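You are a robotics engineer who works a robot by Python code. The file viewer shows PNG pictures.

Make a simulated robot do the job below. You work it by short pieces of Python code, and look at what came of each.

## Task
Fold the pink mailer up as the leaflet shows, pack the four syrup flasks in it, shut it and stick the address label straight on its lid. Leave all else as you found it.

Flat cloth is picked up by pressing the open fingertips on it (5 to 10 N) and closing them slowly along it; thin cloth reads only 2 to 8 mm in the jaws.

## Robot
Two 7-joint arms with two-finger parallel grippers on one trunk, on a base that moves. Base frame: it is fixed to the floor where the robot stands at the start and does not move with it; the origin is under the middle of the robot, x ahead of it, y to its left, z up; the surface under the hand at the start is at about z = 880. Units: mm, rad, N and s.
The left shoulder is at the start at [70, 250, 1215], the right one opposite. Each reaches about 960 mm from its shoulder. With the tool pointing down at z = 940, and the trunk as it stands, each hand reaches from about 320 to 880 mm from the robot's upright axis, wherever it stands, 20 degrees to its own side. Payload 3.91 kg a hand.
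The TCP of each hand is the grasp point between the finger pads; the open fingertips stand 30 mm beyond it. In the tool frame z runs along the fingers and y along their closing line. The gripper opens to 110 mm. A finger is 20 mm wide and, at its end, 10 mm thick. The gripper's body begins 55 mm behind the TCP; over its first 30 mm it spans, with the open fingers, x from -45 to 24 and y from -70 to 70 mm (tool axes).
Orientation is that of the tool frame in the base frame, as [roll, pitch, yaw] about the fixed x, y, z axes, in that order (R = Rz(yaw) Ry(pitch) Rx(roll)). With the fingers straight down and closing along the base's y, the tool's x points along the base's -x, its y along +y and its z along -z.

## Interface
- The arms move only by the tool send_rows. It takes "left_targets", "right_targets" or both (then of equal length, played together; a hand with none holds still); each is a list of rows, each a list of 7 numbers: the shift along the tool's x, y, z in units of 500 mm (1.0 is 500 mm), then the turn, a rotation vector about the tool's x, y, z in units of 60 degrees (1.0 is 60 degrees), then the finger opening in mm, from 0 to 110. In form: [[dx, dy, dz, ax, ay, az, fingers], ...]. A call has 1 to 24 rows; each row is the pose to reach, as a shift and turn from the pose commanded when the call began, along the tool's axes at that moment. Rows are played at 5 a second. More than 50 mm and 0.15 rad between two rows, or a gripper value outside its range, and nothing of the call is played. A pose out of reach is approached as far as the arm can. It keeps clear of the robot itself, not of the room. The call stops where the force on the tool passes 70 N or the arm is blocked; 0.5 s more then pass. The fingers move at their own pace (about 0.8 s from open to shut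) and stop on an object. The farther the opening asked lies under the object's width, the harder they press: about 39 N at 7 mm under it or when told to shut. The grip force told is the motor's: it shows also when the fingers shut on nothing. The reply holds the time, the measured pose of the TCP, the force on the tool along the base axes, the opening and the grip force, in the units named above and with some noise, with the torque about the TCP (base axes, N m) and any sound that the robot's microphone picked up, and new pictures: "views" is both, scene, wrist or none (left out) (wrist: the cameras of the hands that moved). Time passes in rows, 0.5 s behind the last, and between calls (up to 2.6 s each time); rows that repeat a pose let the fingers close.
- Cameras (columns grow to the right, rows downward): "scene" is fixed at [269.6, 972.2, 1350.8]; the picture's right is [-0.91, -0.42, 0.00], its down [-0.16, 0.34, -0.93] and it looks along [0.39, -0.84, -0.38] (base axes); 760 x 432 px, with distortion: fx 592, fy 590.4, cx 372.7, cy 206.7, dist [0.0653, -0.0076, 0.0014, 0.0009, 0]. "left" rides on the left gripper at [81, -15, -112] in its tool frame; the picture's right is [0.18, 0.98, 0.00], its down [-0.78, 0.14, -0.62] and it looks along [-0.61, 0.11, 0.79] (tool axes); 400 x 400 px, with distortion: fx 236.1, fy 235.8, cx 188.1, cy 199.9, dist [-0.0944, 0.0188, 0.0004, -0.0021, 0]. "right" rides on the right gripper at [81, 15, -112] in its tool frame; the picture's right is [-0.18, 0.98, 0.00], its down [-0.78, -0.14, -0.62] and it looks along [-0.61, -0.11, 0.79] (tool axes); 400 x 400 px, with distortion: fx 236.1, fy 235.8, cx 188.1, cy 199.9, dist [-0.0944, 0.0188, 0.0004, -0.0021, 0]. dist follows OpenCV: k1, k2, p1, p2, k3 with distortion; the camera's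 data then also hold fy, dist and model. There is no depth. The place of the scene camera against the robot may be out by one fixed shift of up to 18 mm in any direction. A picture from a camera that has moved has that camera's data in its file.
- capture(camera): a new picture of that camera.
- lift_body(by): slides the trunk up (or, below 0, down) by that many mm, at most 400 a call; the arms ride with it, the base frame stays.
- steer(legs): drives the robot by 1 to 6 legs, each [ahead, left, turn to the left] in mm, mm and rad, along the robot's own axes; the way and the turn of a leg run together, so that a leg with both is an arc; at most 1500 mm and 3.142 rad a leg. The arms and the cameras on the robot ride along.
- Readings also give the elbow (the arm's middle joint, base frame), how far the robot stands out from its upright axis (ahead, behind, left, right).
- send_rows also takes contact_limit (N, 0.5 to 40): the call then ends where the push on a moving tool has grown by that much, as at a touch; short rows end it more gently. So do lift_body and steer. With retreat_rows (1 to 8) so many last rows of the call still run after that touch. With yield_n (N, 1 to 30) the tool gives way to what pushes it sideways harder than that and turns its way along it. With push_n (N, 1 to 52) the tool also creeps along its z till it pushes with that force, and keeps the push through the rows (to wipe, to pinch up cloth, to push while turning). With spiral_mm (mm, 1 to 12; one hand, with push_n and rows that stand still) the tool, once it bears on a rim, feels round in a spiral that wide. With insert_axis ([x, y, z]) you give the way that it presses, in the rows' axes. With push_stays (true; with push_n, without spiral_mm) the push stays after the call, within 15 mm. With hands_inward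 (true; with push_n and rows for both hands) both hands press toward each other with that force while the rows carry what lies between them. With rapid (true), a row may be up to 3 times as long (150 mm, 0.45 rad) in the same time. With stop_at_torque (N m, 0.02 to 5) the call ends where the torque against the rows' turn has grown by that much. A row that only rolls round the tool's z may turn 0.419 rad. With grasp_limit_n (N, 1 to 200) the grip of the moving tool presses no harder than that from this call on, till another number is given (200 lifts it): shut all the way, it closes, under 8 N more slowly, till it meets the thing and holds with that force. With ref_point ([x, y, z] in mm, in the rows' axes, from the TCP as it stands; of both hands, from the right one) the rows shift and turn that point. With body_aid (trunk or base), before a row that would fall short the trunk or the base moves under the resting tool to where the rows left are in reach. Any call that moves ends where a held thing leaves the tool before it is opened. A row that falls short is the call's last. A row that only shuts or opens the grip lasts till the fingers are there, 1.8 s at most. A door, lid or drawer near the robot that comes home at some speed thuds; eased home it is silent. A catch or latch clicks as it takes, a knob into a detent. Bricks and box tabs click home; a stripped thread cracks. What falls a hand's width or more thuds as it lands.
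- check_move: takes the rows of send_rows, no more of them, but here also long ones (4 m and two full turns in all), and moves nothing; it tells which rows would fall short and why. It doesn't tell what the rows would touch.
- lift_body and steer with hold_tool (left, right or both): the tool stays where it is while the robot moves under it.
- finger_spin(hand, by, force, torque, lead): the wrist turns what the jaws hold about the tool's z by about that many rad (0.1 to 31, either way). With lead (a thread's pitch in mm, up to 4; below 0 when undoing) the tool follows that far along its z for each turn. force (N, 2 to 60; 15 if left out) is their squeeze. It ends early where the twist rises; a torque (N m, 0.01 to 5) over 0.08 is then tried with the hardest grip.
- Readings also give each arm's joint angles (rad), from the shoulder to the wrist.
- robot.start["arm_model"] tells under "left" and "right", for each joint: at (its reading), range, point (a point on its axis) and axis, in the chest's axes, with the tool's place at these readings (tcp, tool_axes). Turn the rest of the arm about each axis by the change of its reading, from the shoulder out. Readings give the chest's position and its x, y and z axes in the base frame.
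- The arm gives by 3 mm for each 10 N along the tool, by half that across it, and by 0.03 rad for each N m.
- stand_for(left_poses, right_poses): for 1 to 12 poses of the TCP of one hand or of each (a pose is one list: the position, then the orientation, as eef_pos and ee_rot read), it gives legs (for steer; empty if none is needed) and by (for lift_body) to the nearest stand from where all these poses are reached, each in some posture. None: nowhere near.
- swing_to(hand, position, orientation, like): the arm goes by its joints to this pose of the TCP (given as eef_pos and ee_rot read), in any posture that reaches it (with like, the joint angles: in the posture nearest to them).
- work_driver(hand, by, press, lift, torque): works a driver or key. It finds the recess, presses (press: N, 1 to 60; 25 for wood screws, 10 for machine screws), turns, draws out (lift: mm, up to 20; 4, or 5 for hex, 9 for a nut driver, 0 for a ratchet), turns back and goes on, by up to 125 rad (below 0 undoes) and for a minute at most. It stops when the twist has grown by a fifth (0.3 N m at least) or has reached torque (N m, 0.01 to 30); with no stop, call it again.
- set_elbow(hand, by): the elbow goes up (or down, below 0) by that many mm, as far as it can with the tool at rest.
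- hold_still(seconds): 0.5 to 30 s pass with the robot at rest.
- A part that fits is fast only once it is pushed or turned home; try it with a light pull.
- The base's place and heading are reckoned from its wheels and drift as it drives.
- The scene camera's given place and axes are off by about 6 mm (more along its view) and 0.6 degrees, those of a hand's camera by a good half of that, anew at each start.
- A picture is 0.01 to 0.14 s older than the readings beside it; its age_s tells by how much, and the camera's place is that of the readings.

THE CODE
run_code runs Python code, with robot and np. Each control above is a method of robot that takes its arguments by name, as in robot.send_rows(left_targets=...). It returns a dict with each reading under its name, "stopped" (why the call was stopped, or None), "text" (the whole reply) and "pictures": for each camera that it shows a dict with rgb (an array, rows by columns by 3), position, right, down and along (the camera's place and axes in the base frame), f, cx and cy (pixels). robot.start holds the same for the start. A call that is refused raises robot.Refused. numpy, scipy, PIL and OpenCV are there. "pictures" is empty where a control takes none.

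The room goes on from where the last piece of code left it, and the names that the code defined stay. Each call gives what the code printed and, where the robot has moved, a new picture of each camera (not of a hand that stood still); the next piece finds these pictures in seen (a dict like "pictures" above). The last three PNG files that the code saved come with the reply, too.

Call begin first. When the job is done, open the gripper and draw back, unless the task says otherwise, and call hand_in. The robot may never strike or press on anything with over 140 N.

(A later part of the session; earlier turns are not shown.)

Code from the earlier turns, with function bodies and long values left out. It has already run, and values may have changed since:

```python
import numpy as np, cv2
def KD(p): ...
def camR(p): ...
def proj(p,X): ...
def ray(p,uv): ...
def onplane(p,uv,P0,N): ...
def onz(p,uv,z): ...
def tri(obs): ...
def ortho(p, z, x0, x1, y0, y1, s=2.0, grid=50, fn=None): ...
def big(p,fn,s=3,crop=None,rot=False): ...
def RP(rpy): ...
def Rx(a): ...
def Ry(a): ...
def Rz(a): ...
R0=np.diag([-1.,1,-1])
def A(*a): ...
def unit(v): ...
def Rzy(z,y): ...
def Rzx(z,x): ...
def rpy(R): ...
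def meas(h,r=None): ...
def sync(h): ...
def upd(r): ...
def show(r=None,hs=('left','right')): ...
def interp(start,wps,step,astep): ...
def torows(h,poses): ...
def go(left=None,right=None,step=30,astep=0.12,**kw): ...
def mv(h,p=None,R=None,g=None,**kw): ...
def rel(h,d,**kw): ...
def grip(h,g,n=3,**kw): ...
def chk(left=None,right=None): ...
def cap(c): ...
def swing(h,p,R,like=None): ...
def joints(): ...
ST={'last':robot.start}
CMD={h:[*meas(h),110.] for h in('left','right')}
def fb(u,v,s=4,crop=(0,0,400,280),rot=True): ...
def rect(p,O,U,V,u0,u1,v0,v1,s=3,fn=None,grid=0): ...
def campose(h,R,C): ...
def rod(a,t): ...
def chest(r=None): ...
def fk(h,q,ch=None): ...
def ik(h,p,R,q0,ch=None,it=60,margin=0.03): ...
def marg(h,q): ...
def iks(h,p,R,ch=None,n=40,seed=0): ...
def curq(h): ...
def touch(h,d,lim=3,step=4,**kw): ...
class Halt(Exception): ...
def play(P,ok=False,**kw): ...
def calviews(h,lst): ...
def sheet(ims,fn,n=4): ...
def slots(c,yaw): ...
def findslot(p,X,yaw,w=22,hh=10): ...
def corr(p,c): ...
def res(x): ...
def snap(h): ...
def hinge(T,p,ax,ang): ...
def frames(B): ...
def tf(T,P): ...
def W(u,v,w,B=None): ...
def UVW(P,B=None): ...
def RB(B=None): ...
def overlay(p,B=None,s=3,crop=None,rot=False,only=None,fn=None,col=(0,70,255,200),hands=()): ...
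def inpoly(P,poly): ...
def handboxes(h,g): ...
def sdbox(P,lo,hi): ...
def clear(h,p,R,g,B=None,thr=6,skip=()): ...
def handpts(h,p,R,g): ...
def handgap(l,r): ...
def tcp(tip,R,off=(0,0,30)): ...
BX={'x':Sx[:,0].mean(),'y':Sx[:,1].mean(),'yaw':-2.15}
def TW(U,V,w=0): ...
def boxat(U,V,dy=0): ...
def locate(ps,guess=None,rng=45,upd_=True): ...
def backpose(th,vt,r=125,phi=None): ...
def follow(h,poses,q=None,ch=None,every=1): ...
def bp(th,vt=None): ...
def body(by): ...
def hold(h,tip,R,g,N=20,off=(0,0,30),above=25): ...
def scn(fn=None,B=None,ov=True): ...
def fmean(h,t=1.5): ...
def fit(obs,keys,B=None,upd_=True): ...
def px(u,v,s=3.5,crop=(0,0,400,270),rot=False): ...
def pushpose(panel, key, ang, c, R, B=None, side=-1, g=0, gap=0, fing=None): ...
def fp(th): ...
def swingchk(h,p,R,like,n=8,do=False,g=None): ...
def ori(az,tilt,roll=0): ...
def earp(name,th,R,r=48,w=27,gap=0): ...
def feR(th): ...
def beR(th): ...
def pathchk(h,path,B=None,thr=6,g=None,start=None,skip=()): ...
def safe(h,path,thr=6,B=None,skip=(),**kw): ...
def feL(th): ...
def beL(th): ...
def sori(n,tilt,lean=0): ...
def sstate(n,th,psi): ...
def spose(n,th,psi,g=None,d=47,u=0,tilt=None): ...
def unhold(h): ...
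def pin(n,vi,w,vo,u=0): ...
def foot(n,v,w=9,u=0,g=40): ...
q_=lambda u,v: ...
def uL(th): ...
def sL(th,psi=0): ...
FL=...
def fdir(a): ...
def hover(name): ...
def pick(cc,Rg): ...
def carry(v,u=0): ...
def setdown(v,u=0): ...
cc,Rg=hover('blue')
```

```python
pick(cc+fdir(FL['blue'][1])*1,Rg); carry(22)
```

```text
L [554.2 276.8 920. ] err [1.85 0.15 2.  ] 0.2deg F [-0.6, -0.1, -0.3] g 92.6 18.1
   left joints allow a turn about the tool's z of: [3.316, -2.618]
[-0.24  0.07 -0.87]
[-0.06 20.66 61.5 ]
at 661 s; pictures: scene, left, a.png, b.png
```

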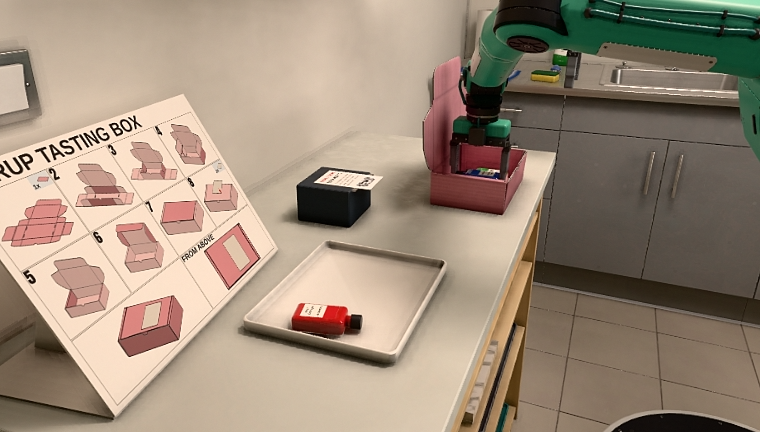

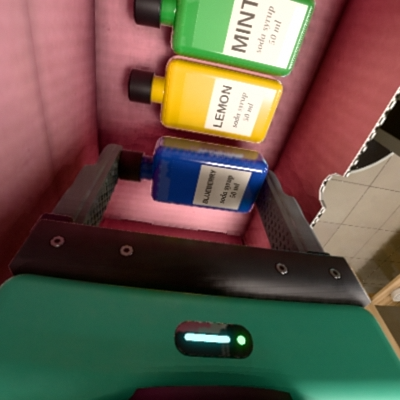

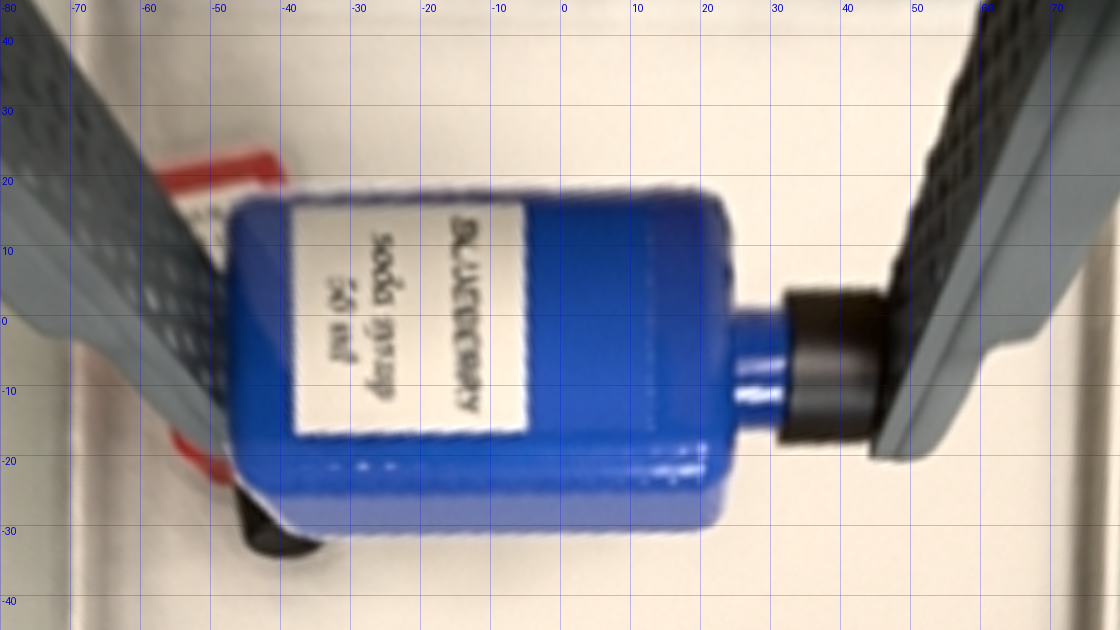

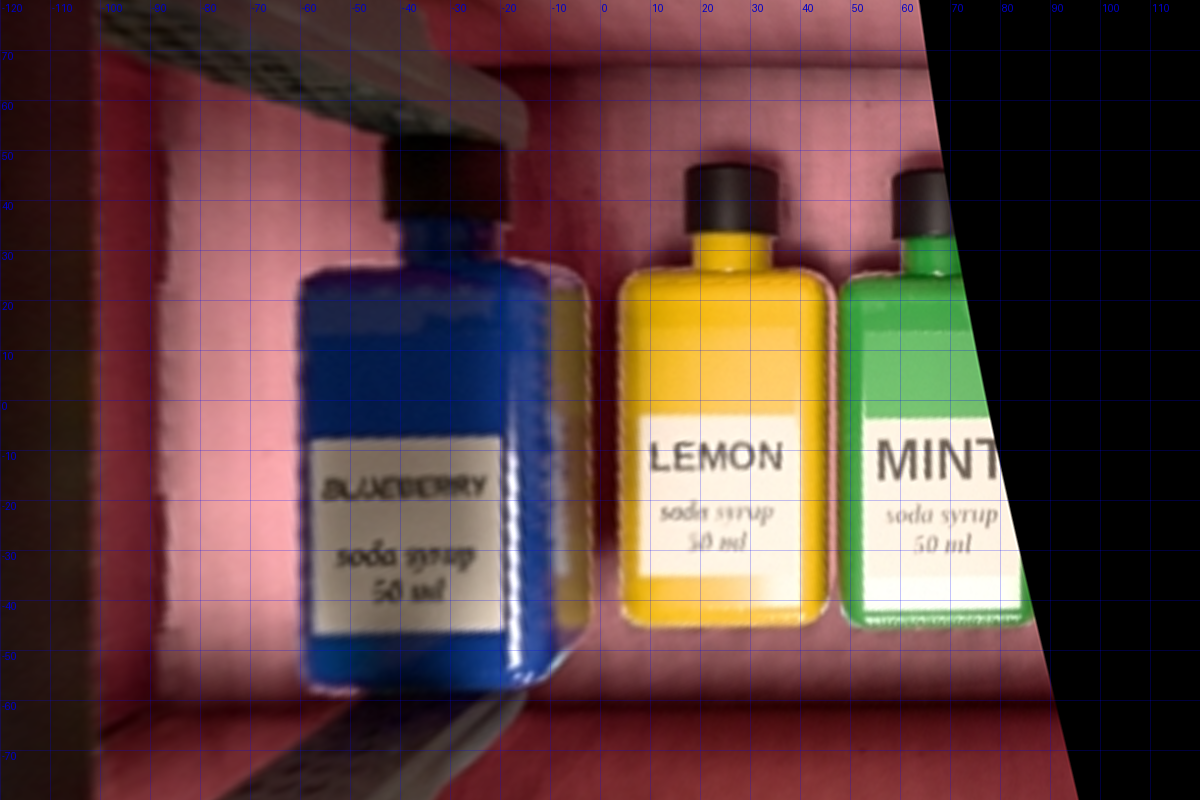

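```python
setdown(22)
safe('left',[(W(-30,110,140),ori(60,0))])
cc,Rg=hover('red'); show()
```

```text
L [ 559.6 -211.   919.5] err [-1.11 -0.34  7.3 ] 0.3deg F [0.3, -0.1, -0.7] g 92.6 17.6
  STOP stopped in row 8 (left hand): the force on the tool changed by as much as was asked; the commanded pose now lies on the row's line, as far along as the tool got
   left joints allow a turn about the tool's z of: [5.76, -0.175] | stopped in row 8 (left hand): the force on the tool changed by as much as was asked; the commanded pose now lies on the row's line, as far along as the tool got
[-1.12 21.7  39.3 ]
  L [603.2 377.4 945.8] err [-0.96  0.81  0.8 ] 0.4deg F [-0.4, 0.8, 0.4] g 103.5 0.0
  R [ 436.3 -557.9 1099.6] err [-0.1  0.9  0.2] 0.0deg F [0.8, -0.4, 0.2] g 109.6 0.1
at 677 s; pictures: scene, left, a.png
```

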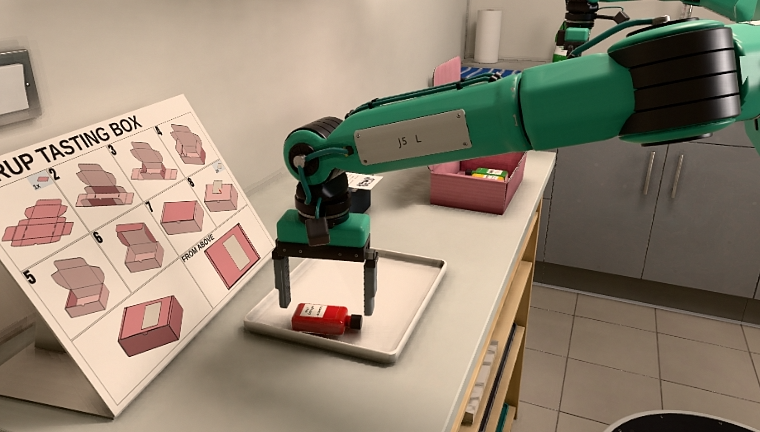

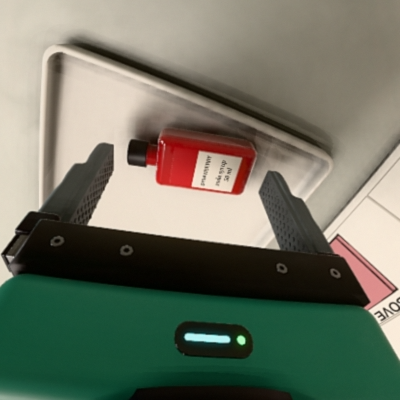

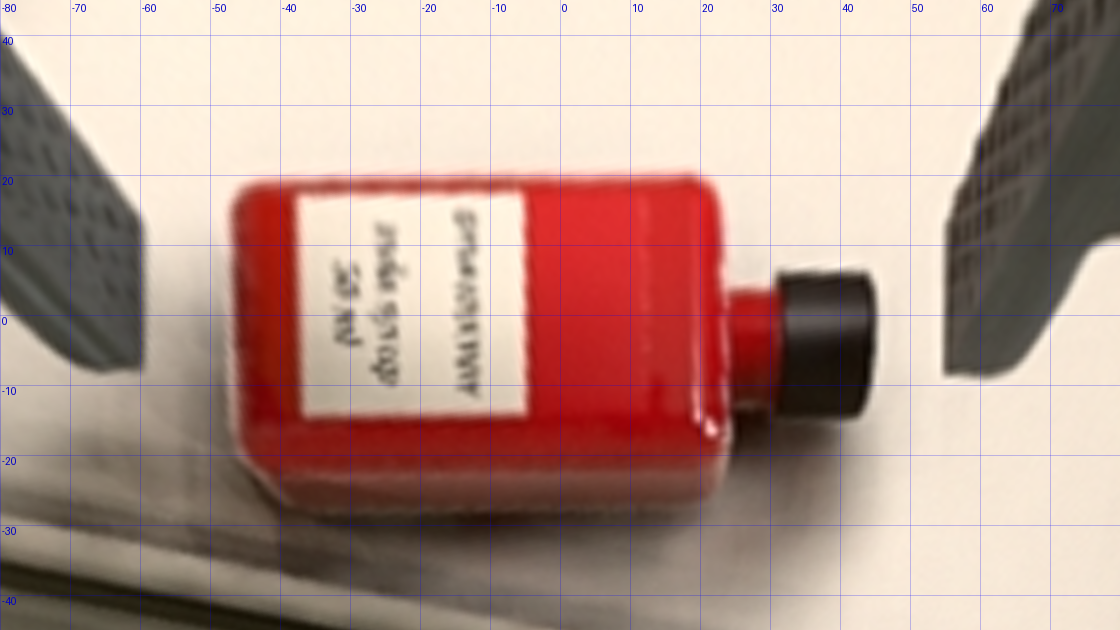

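```python
pick(cc,Rg); carry(67)
```

```text
L [605.3 376.9 919.3] err [1.14 0.31 1.3 ] 0.5deg F [0.7, -0.2, 0.2] g 92.3 18.3
   left joints allow a turn about the tool's z of: [1.571, -4.363]
[ 0.12  0.21 -0.83]
[ 0.55 67.76 64.1 ]
at 697 s; pictures: scene, left, a.png, b.png
```

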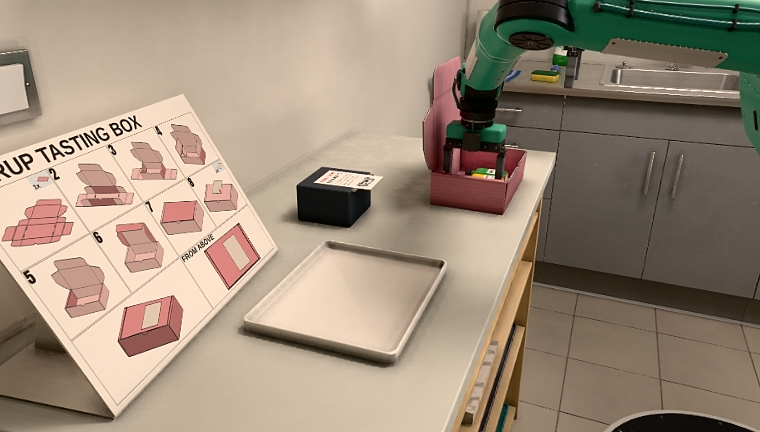

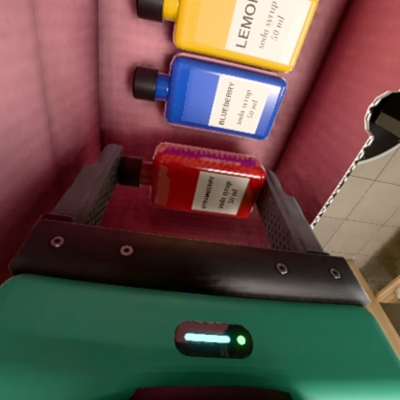

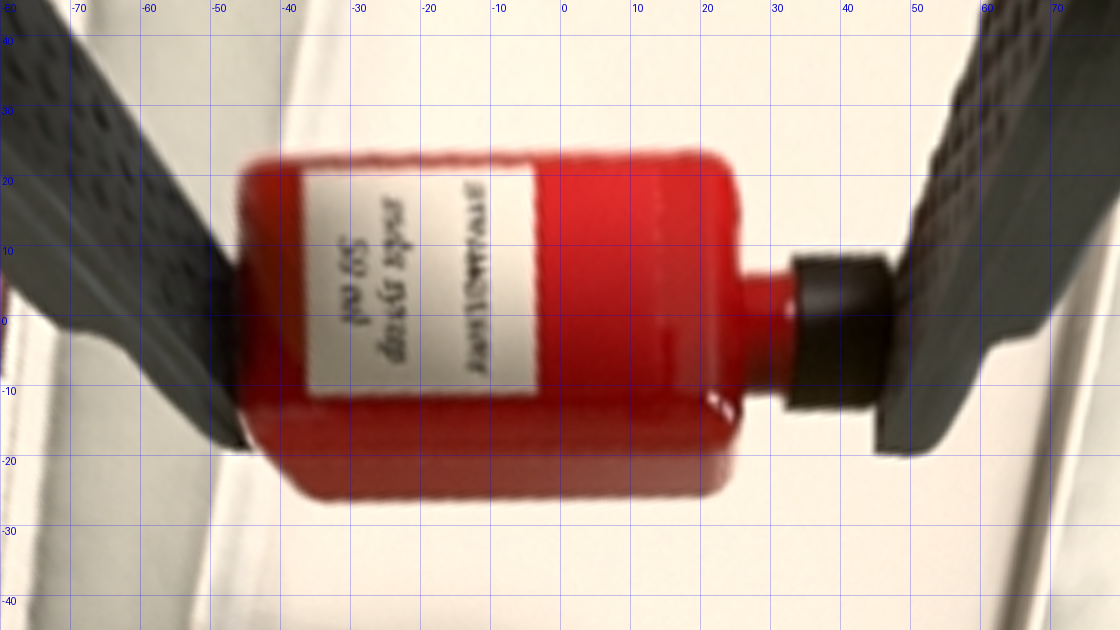

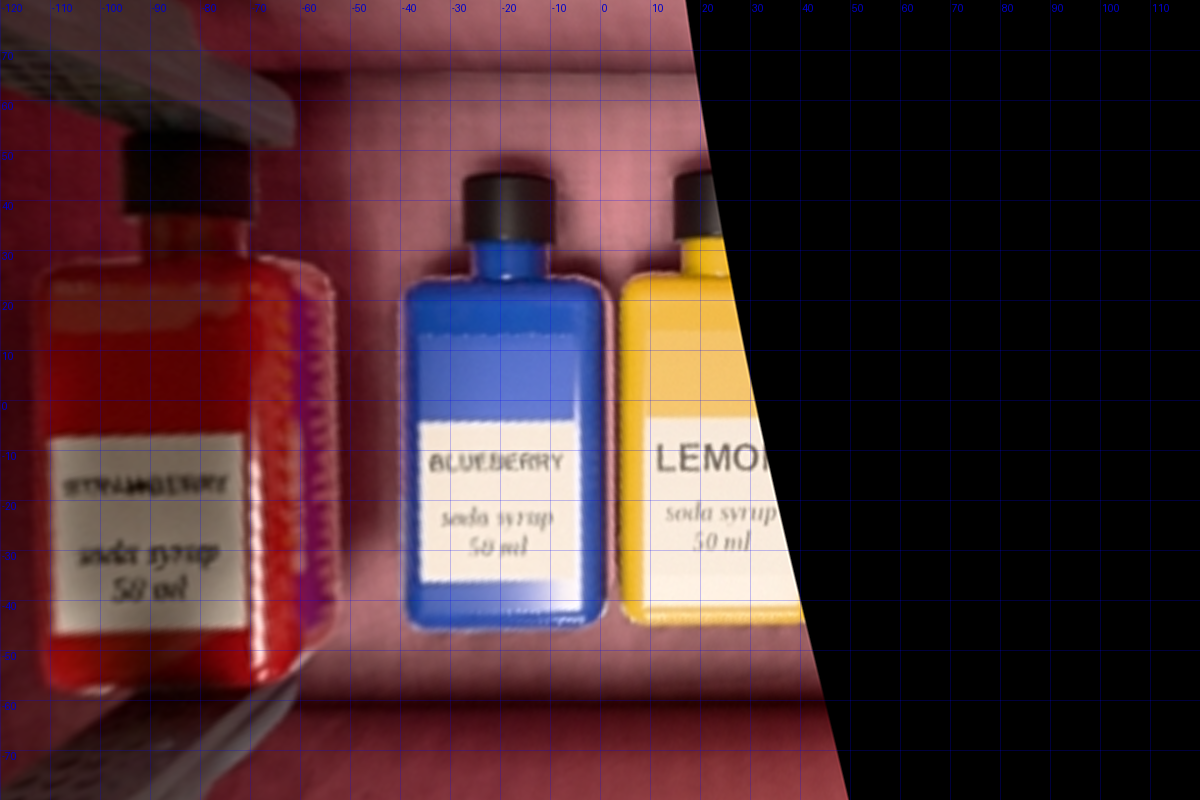

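```python
go(left=[(W(0,61.5,64),ori(90,0))],quiet=True)
setdown(61.5)
safe('left',[(W(-30,110,150),ori(45,0)),(W(-60,260,180),ori(-10,0),80)])
safe('right',[(W(-40,-200,190),ori(0,0),110),(W(-10,-10,150),ori(0,0),110)])
p=snap('right'); overlay(p,fn='c.png',crop=(0,0,400,270),s=3.5,rot=True)
```

```text
L [ 558.1 -173.4  918.1] err [-1.26 -2.22  5.9 ] 0.1deg F [0.0, -0.4, 0.5] g 92.3 17.8
  STOP stopped in row 8 (left hand): the force on the tool changed by as much as was asked; the commanded pose now lies on the row's line, as far along as the tool got
   left joints allow a turn about the tool's z of: [5.76, -0.175] | stopped in row 8 (left hand): the force on the tool changed by as much as was asked; the commanded pose now lies on the row's line, as far along as the tool got
[-1.34 59.32 37.9 ]
at 712 s; pictures: scene, right, left, c.png
```

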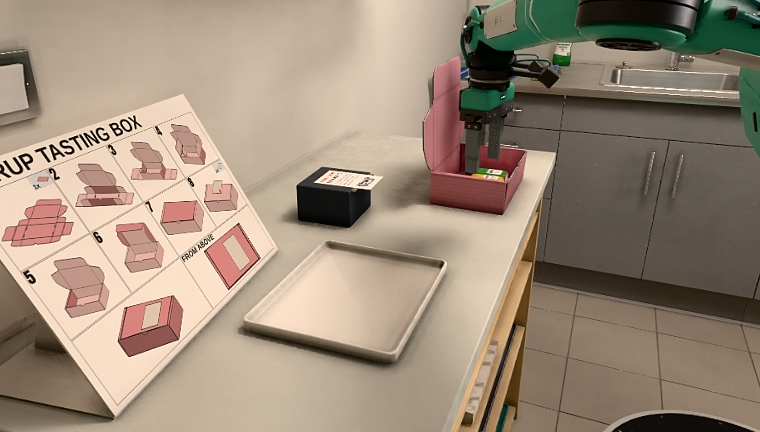

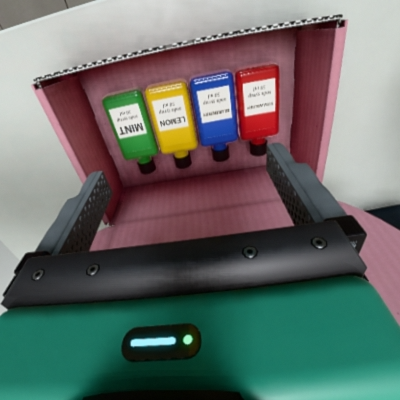

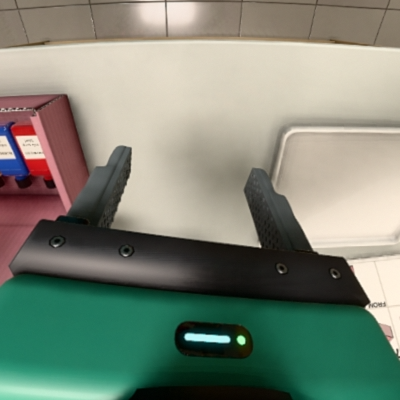

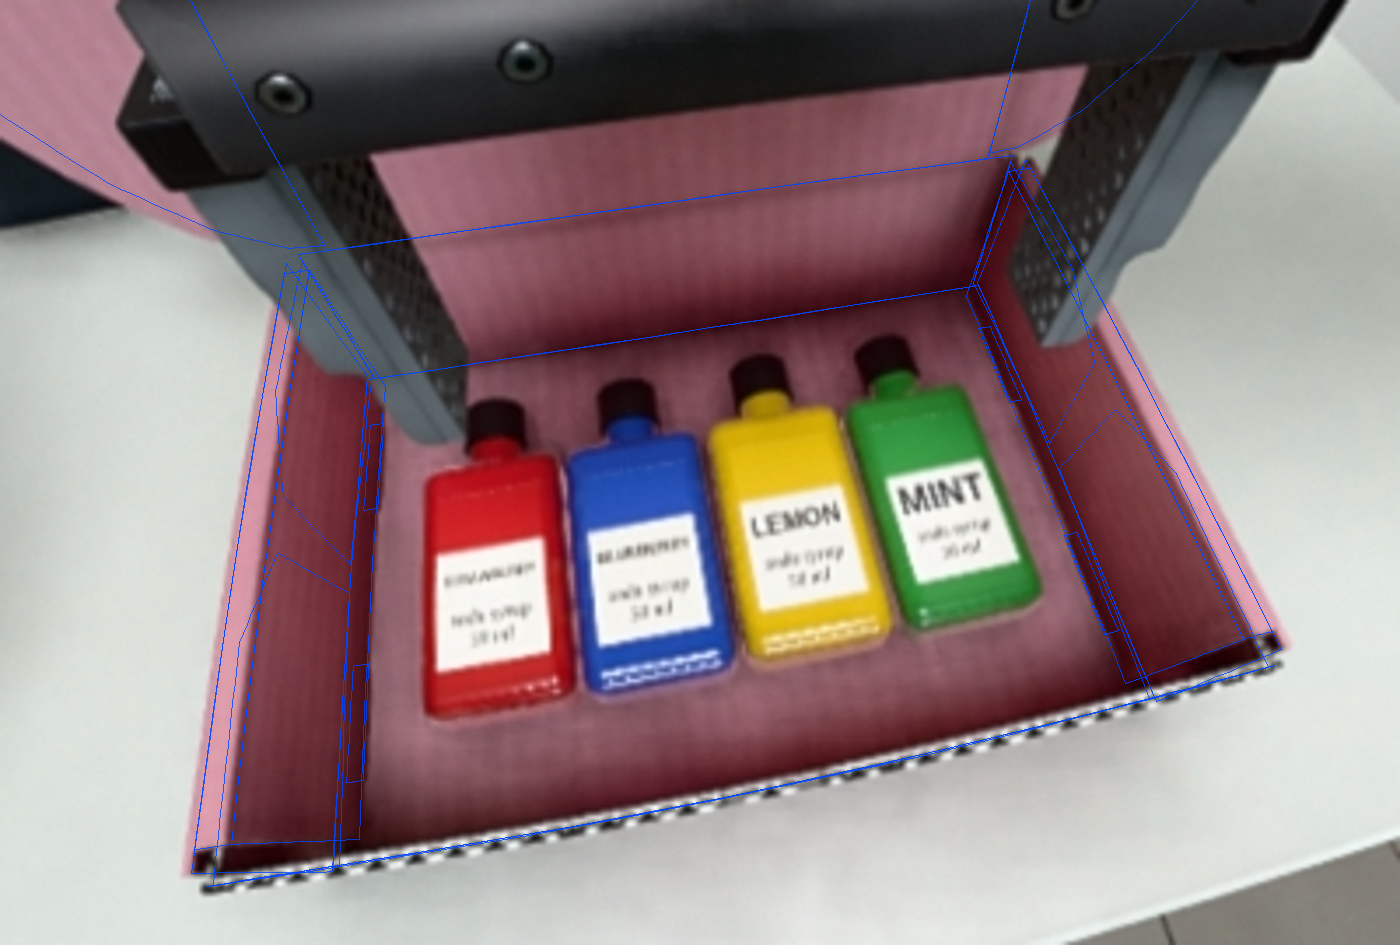

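```python
def wingp(n,psi,d=24,ul=228,beta=42,back=0):
    s_=1 if n=='L' else -1
    T=frames(dict(BX,**{'wing'+n:psi}))['wing'+n]; b=np.radians(beta)
    out=T[:3,1]*s_; up=T[:3,0]
    z=-(out*np.cos(b)+up*np.sin(b)); x=out*np.sin(b)-up*np.cos(b)
    R=Rzx(z,x); tip=tf(T,[(ul,s_*(104.5+d))])[0]-z*back
    return tcp(tip,R),R
def striphold(n,lean=22,u=-10,g=70):
    s_=1 if n=='L' else -1; R=ori(-90*s_,lean)
    return W(u,s_*117.3,72.3),R,g
t_,R_,g_=striphold('L'); HL=(tcp(t_,R_),R_,g_); print(clear('left',*HL,thr=12))
for psi in(0,30,60,90,110,130,135):
    a=wingp('R',psi); print(psi,UVW(a[0]),clear('right',*a,5,dict(BX,wingR=psi),thr=14),handgap(HL,(*a,5)))
q=follow('right',[wingp('R',0,back=80)]+[wingp('R',ps) for ps in(0,30,60,90,110,132)])
q=follow('left',[HL[:2]])
```

```text
['feL/tip- 5', 'beL/tip+ 4', 'sideL/tip- 1', 'stripL/tip- 1', 'inL/tip- 4']
0 [  87.21 -150.79  174.12] ['wingR/tip+ 1'] (239, 'tip+')
30 [  64.12 -144.59  175.79] ['wingR/tip- 1'] (229, 'tip+')
60 [  47.22 -127.65  177.01] ['wingR/fin- 1'] (210, 'body')
90 [  41.04 -104.5   177.46] ['wingR/fin+ 1'] (160, 'body')
110 [ 43.82 -88.67 177.26] ['lid/tip+ 11', 'wingR/tip+ 1'] (125, 'cam')
130 [ 51.84 -74.74 176.68] ['lid/tip+ 5', 'wingR/tip- 1'] (56, 'cam')
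135 [ 54.56 -71.76 176.48] ['lid/tip+ 3', 'tuck/body 9', 'wingR/tip- 1'] (39, 'cam')
0 OK  [ 1.49  0.84 -1.44  1.31  2.29 -1.31 -1.16] m 0.57 [ 340.21 -741.37 1217.54]
1 OK  [ 1.42  0.77 -1.48  1.36  2.25 -1.17 -1.13] m 0.62 [ 355.79 -720.86 1195.1 ]
2 OK  [ 1.56  0.92 -1.69  1.74  1.87 -0.69 -0.36] m 0.78 [ 318.09 -763.96 1233.29]
3 OK  [ 1.71  0.87 -1.87  1.97  1.02 -0.74  0.88] m 0.54 [ 329.41 -751.48 1269.4 ]
4 OK  [ 1.66  0.68 -1.8   2.01  0.78 -1.27  1.52] m 0.50 [ 379.31 -691.82 1262.4 ]
5 OK  [ 1.64  0.51 -1.77  1.91  0.82 -1.58  1.8 ] m 0.43 [ 412.15 -633.31 1259.5 ]
6 OK  [ 1.61  0.34 -1.74  1.71  0.92 -1.84  2.04] m 0.17 [ 435.16 -569.44 1249.9 ]
0 OK  [ 1.6   0.65 -1.81  1.74  1.76 -1.01 -0.56] m 0.75 [ 349.48  270.33 1240.7 ]
at 712 s; pictures: none, as the robot has not moved
```

```python
def holdstrip(h,lean=24,N=20,u=-10,g=70):
    n='L' if h=='left' else 'R'; t_,R_,g_=striphold(n,lean,u,g); P=tcp(t_,R_)
    safe(h,[(P+A(0,0,45),R_,g)]); go(**{h:[(P+A(0,0,10),R_,g)]},quiet=True); sync(h)
    go(**{h:[(P+A(0,0,8),R_,g)]},quiet=True)
    r=go(**{h:[(P+A(0,0,-6),R_,g)]},step=2,contact_limit=3,quiet=True)
    if not r['stopped']: raise Halt('no touch')
    ax=(CMD[h][1].T@unit(RB()@A(0,-0.12 if n=='L' else 0.12,-1))).tolist()
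    r=go(**{h:[(None,None,None)]*5},push_n=N,push_stays=True,insert_axis=ax); print(UVW(meas(h)[0]+meas(h)[1][:,2]*30))
a=wingp('R',0,d=26,back=85)
safe('right',[(W(-40,-200,200),ori(30,10),24),(W(20,-250,230),a[1],24),(*a,24)])
holdstrip('left')
go(right=[(*wingp('R',0,d=26,back=62),24)],quiet=True)
p=snap('right'); overlay(p,fn='c.png',crop=(0,0,400,270),s=3.5,rot=True); show()
```

```text
L [ 546.3 -103.3  977.2] err [-0.74  0.26  3.29] 0.5deg F [0.5, 0.4, 1.0] g 70.5 0.0
  STOP stopped in row 7 (left hand): the force on the tool changed by as much as was asked; the commanded pose now lies on the row's line, as far along as the tool got
   left joints allow a turn about the tool's z of: [2.443, -4.014] | heard: click, click | stopped in row 7 (left hand): the force on the tool changed by as much as was asked; the commanded pose now lies on the row's line, as far along as the tool got
  L [ 546.  -104.9  976. ] err [-0.3 -1.6 -1.2] 0.6deg F [-0.2, 2.2, 18.5] g 70.7 0.1
   left joints allow a turn about the tool's z of: [2.443, -4.014] | heard: click, click
[-11.03 115.91  68.43]
  L [ 546.  -104.9  976. ] err [0. 0. 0.] 0.1deg F [-0.3, 2.2, 18.0] g 70.7 1.1
  R [ 659.6 -427.3 1096.8] err [1.19 1.01 1.1 ] 0.2deg F [0.0, -0.1, -0.2] g 24.5 0.0
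at 727 s; pictures: scene, right, left, c.png
```

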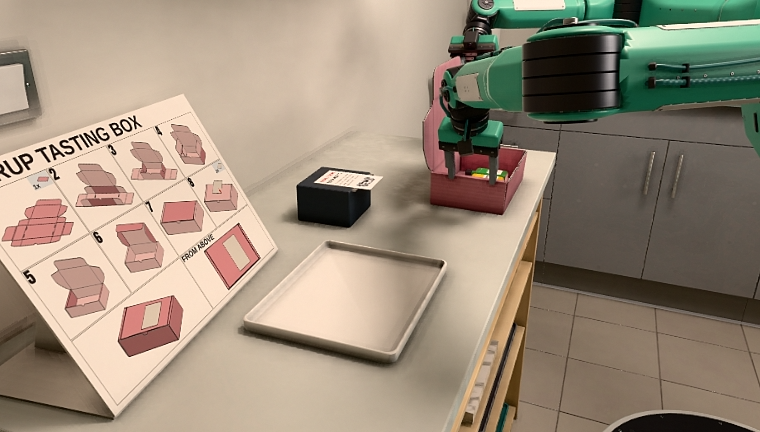

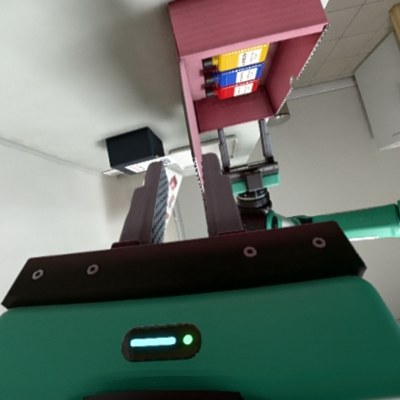

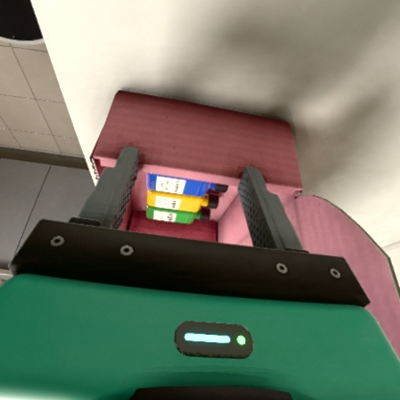

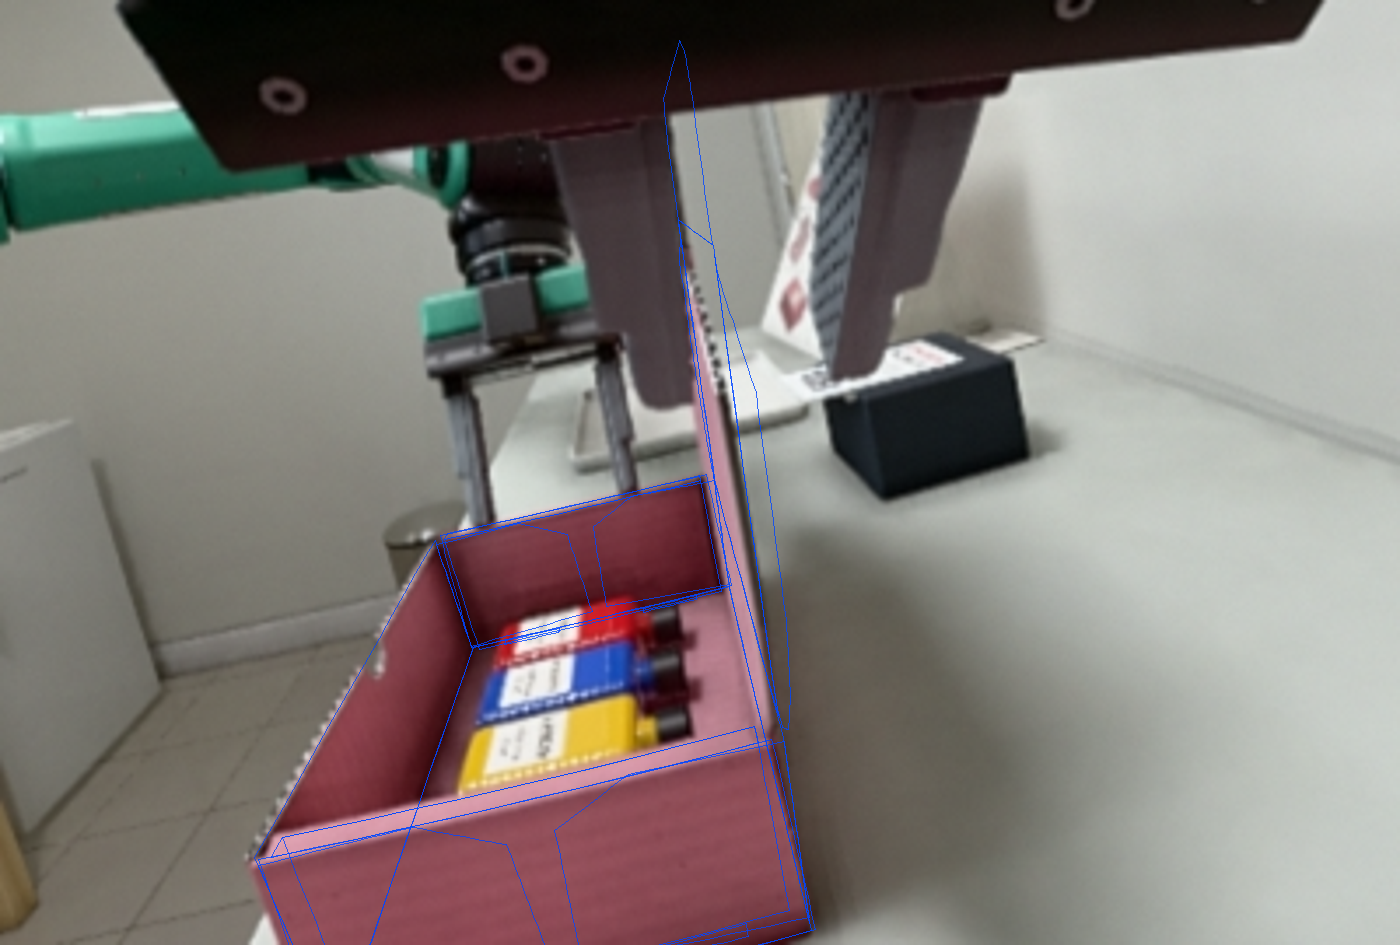

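```python
_upd0=upd
def upd(r):
    if 'heard' in r: print('   >>> HEARD',r['heard'],'t',r.get('time_s'))
    return _upd0(r)
print(ST['last'].get('heard'))
print('still'); upd(robot.hold_still(seconds=2))
print('release'); unhold('left'); upd(robot.hold_still(seconds=2))
print('press again'); holdstrip('left')
print('still'); upd(robot.hold_still(seconds=2))
```

```text
click, click
still
release
press again
  L [ 549.  -103.2  977. ] err [1.96 0.36 3.09] 0.1deg F [-0.4, -0.2, 0.4] g 70.6 0.1
  STOP stopped in row 7 (left hand): the force on the tool changed by as much as was asked; the commanded pose now lies on the row's line, as far along as the tool got
   left joints allow a turn about the tool's z of: [2.443, -3.665] | stopped in row 7 (left hand): the force on the tool changed by as much as was asked; the commanded pose now lies on the row's line, as far along as the tool got
   >>> HEARD click, click t 736.6
  L [ 548.4 -103.3  976.5] err [-0.6 -0.1 -0.5] 0.7deg F [-1.2, 2.0, 20.9] g 70.6 0.1
   left joints allow a turn about the tool's z of: [2.269, -3.665] | heard: click, click
[ -8.55 117.21  69.03]
still
at 739 s; pictures: scene
```

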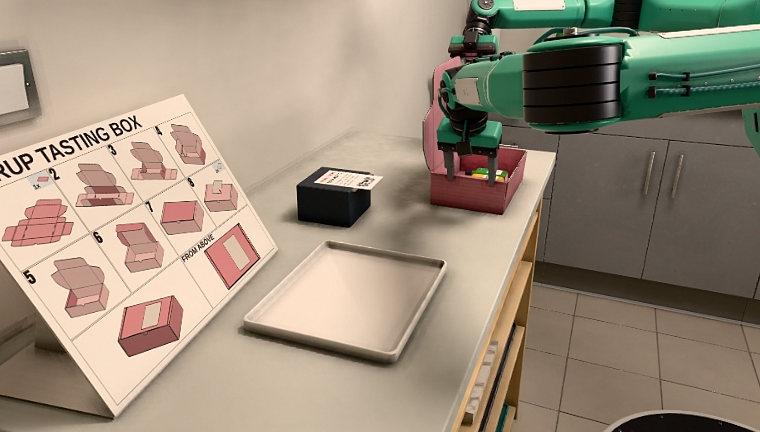

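```python
safe('right',[(*wingp('R',0,d=26,back=110),24),(W(-20,-260,200),ori(40,15),0)])
unhold('left')
safe('left',[(W(-10,150,150),None,0),(W(-10,130,140),ori(0,0),0),(W(0,103,115),ori(0,0),0)])
def toph(h,v,u=0):
    go(**{h:[(W(u,v,107),ori(0,0),0)]},quiet=True); sync(h); go(**{h:[(W(u,v,106),ori(0,0),0)]},quiet=True)
    r=go(**{h:[(W(u,v,96),ori(0,0),0)]},step=0.7,contact_limit=2,quiet=True,ok=True) if False else None
    r=_quiet(lambda: go(**{h:[(W(u,v,96),ori(0,0),0)]},step=0.7,contact_limit=2.5,quiet=True))
    P=UVW(meas(h)[0]); print('top at',P-A(0,0,30),ST['last'][h+'_ft_force']); return P
import io,contextlib
def _quiet(f):
    b=io.StringIO()
    with contextlib.redirect_stdout(b): r=f()
    for l in b.getvalue().split('\n'):
        if 'HEARD' in l: print(l)
    return r
def pressN(h,N,n=8):
    r=_quiet(lambda: go(**{h:[(None,None,None)]*n},push_n=N)); print('  N',N,UVW(meas(h)[0])-A(0,0,30),r.get(h+'_mean force'),r[h+'_ft_force'])
toph('left',103)
for N in(5,10,16,22): pressN('left',N)
_quiet(lambda: rel('left',(0,0,16),ok=True,quiet=True)); sync('left')
toph('left',103)
```

```text
>>> HEARD click, click t 742.2
top at [ -0.97 102.24  71.9 ] [0.8, 0.5, 1.0]
  N 5 [ -1.96 102.47  70.5 ] [0.89, 0.55, 4.03] [1.8, -0.6, 4.3]
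  N 10 [ -0.98 101.84  71.5 ] [0.83, 0.57, 9.04] [-0.3, 0.1, 9.8]
  N 16 [ -0.99 101.74  71.7 ] [0.67, 0.63, 15.65] [-0.4, 0.7, 16.3]
  N 22 [ -2.01 101.07  68.7 ] [0.07, 1.3, 20.62] [0.1, 1.5, 20.8]
top at [  0.07 103.5   70.5 ] [1.6, 0.2, -0.3]
at 762 s; pictures: scene, right, left
```

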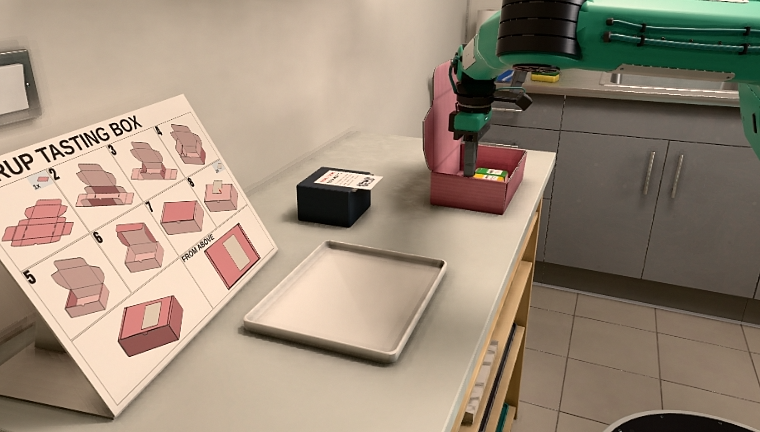

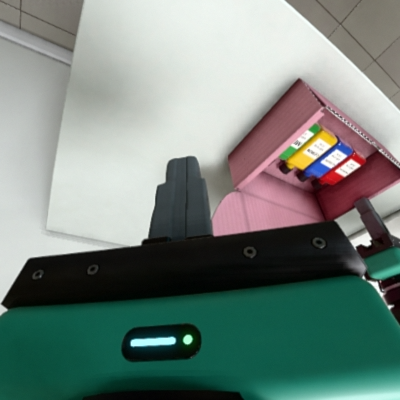

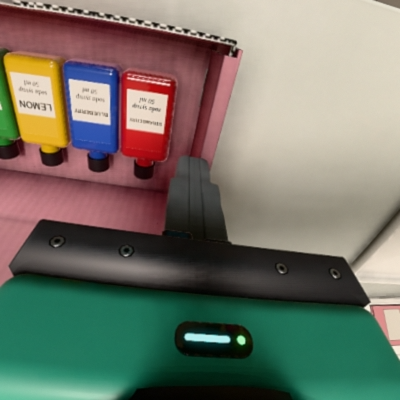

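```python
import inspect
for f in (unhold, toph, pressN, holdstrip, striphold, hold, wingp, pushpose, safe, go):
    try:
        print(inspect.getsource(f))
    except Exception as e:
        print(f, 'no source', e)
print(BX)
print({h:(np.round(UVW(CMD[h][0]),1),CMD[h][2]) for h in CMD})
```

```text
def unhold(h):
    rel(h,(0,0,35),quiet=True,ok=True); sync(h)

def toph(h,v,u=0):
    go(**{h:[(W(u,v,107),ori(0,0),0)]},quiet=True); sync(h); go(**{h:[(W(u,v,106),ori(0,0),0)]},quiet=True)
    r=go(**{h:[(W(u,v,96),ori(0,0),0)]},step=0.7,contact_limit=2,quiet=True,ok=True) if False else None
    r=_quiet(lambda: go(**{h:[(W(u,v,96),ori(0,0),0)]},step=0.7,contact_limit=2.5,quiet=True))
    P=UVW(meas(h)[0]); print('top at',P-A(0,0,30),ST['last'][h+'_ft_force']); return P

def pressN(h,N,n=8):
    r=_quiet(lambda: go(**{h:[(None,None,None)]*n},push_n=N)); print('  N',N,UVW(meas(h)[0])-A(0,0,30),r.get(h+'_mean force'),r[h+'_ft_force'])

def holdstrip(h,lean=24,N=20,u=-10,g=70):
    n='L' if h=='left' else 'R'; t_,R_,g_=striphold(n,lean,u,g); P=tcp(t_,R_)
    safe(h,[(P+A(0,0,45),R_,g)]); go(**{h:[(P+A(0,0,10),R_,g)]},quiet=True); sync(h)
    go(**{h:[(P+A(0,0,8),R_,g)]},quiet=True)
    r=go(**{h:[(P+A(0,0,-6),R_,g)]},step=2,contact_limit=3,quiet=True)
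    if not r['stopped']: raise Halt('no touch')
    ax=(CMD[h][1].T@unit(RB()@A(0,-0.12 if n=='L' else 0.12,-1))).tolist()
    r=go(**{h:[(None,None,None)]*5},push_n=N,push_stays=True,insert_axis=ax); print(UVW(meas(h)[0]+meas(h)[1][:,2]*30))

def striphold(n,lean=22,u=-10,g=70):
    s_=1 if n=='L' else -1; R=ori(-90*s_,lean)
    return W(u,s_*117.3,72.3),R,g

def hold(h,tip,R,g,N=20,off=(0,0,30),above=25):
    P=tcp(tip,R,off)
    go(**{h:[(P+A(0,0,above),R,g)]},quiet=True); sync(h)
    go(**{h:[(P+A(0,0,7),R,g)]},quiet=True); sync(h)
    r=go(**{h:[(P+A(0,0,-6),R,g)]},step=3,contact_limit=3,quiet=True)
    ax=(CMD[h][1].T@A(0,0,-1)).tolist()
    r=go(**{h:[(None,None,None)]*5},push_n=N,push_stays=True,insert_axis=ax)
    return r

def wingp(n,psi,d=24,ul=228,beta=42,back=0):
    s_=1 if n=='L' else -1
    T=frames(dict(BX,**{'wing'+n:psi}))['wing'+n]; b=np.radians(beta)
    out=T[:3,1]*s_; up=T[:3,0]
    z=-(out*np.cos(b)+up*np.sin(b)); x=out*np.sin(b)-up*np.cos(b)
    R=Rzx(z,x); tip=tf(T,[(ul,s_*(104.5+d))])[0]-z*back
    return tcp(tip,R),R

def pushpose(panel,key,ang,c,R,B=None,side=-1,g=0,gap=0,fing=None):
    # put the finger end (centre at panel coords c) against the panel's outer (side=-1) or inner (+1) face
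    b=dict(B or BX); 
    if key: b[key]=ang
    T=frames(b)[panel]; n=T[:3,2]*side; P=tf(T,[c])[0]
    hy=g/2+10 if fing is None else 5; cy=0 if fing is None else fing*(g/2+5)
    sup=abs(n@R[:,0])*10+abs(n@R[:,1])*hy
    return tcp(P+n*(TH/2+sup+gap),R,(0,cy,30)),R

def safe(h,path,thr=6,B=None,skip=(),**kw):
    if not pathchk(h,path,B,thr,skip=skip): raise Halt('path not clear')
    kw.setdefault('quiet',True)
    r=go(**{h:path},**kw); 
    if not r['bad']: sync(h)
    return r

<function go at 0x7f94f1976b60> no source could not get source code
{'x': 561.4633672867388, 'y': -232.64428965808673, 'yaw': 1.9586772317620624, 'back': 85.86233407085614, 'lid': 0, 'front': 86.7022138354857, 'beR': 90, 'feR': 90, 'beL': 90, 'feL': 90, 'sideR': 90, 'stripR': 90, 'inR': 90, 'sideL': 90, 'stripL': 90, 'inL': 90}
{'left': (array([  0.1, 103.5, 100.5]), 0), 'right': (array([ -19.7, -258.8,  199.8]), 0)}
at 762 s; pictures: none, as the robot has not moved
```

```python
unhold('left')
safe('left',[(W(0,125,175),ori(0,0),0),(W(-10,260,200),ori(-40,15),0)])
safe('right',[(W(0,-125,175),ori(0,0),0),(W(0,-106,125),ori(0,0),0)])
toph('right',-106)
for N in (10,18,25): pressN('right',N)
unhold('right')
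toph('right',-106)
unhold('right')
```

```text
top at [  -1.43 -104.37   72.3 ] [-0.3, 0.1, 1.1]
   >>> HEARD click, click t 774.1
  N 10 [  -0.33 -104.31   70.5 ] [-1.5, -0.17, 8.16] [-0.8, -0.4, 9.2]
  N 18 [  -0.42 -104.1    70.7 ] [-2.2, -0.12, 17.16] [-2.2, -0.8, 18.5]
  N 25 [  -0.5 -103.6   67.7] [-2.53, -0.59, 23.83] [-3.8, -0.7, 24.9]
top at [   0.64 -105.14   70.9 ] [-0.1, -0.4, 0.5]
at 784 s; pictures: scene, right, left
```

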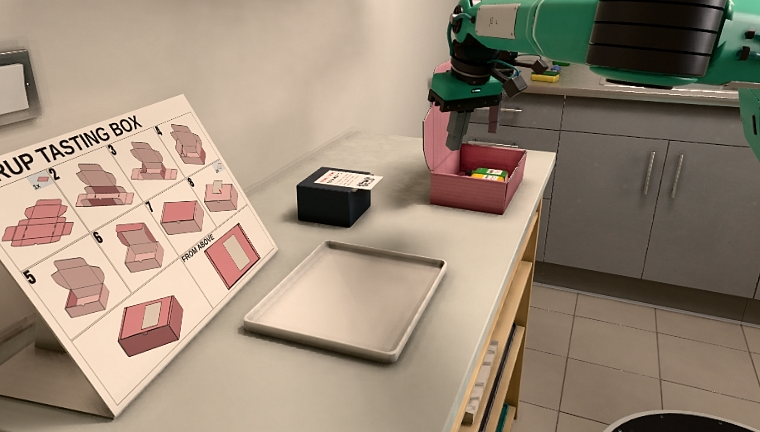

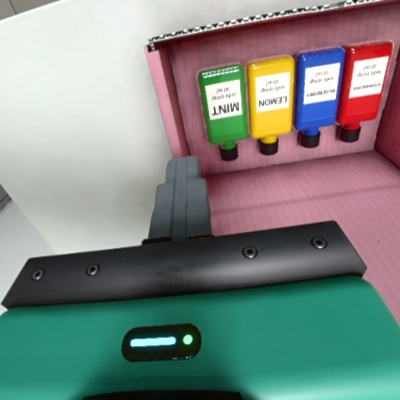

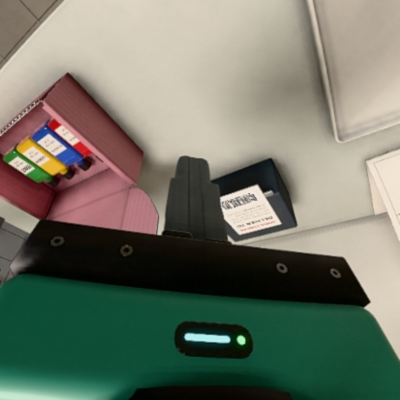

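```python
toph('right',-106)
for N in (10,18): pressN('right',N)
unhold('right')
r=robot.hold_still(seconds=1.0); print(r['text'][-300:])
```

```text
top at [   0.54 -105.14   70.5 ] [-0.4, 0.0, 0.8]
  N 10 [   0.95 -104.95   69.6 ] [-0.14, -0.28, 8.7] [0.2, -0.6, 10.6]
  N 18 [   0.87 -104.45   69.1 ] [-0.55, -0.56, 16.96] [-0.6, -0.2, 18.2]
08]
right_elbow: [394.0, -658.5, 1288.0]
trunk travel left (down, up): [-665.0, 275.0]
robot x, y, heading: [-37.7, -221.7, 0.035]
stands out: [647.0, 290.0, 633.0, 530.0]
chest position: [-28.4, -221.1, 1229.3]
chest axes: [[0.9992, 0.039, -0.0041], [-0.039, 0.9992, -0.0005], [0.0041, 0.0006, 1.0]]
at 793 s; pictures: scene, right
```

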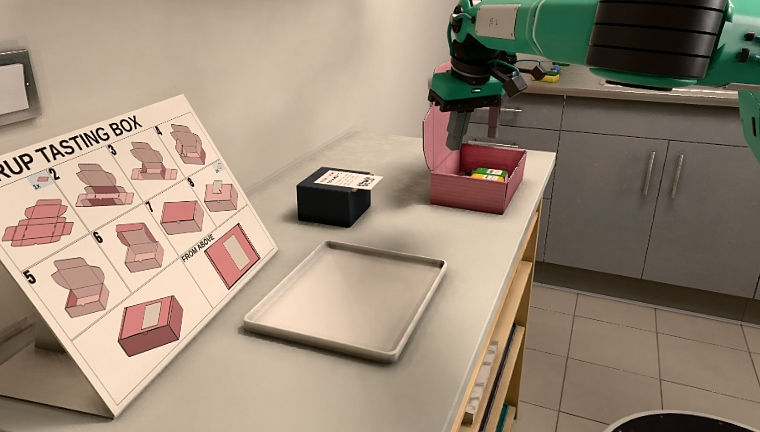

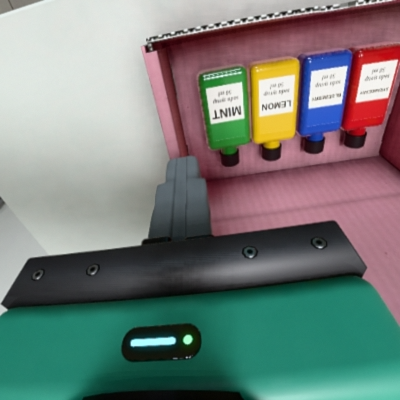

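```python
safe('right',[(W(0,-125,175),ori(0,0),0),(W(-20,-260,200),ori(40,15),0)])
pR=snap('right'); pL=snap('left')
overlay(pR,BX,fn='/tmp/a.png'); overlay(pL,BX,fn='/tmp/b.png')
```

```text
at 797 s; pictures: scene, right, a.png, b.png
```

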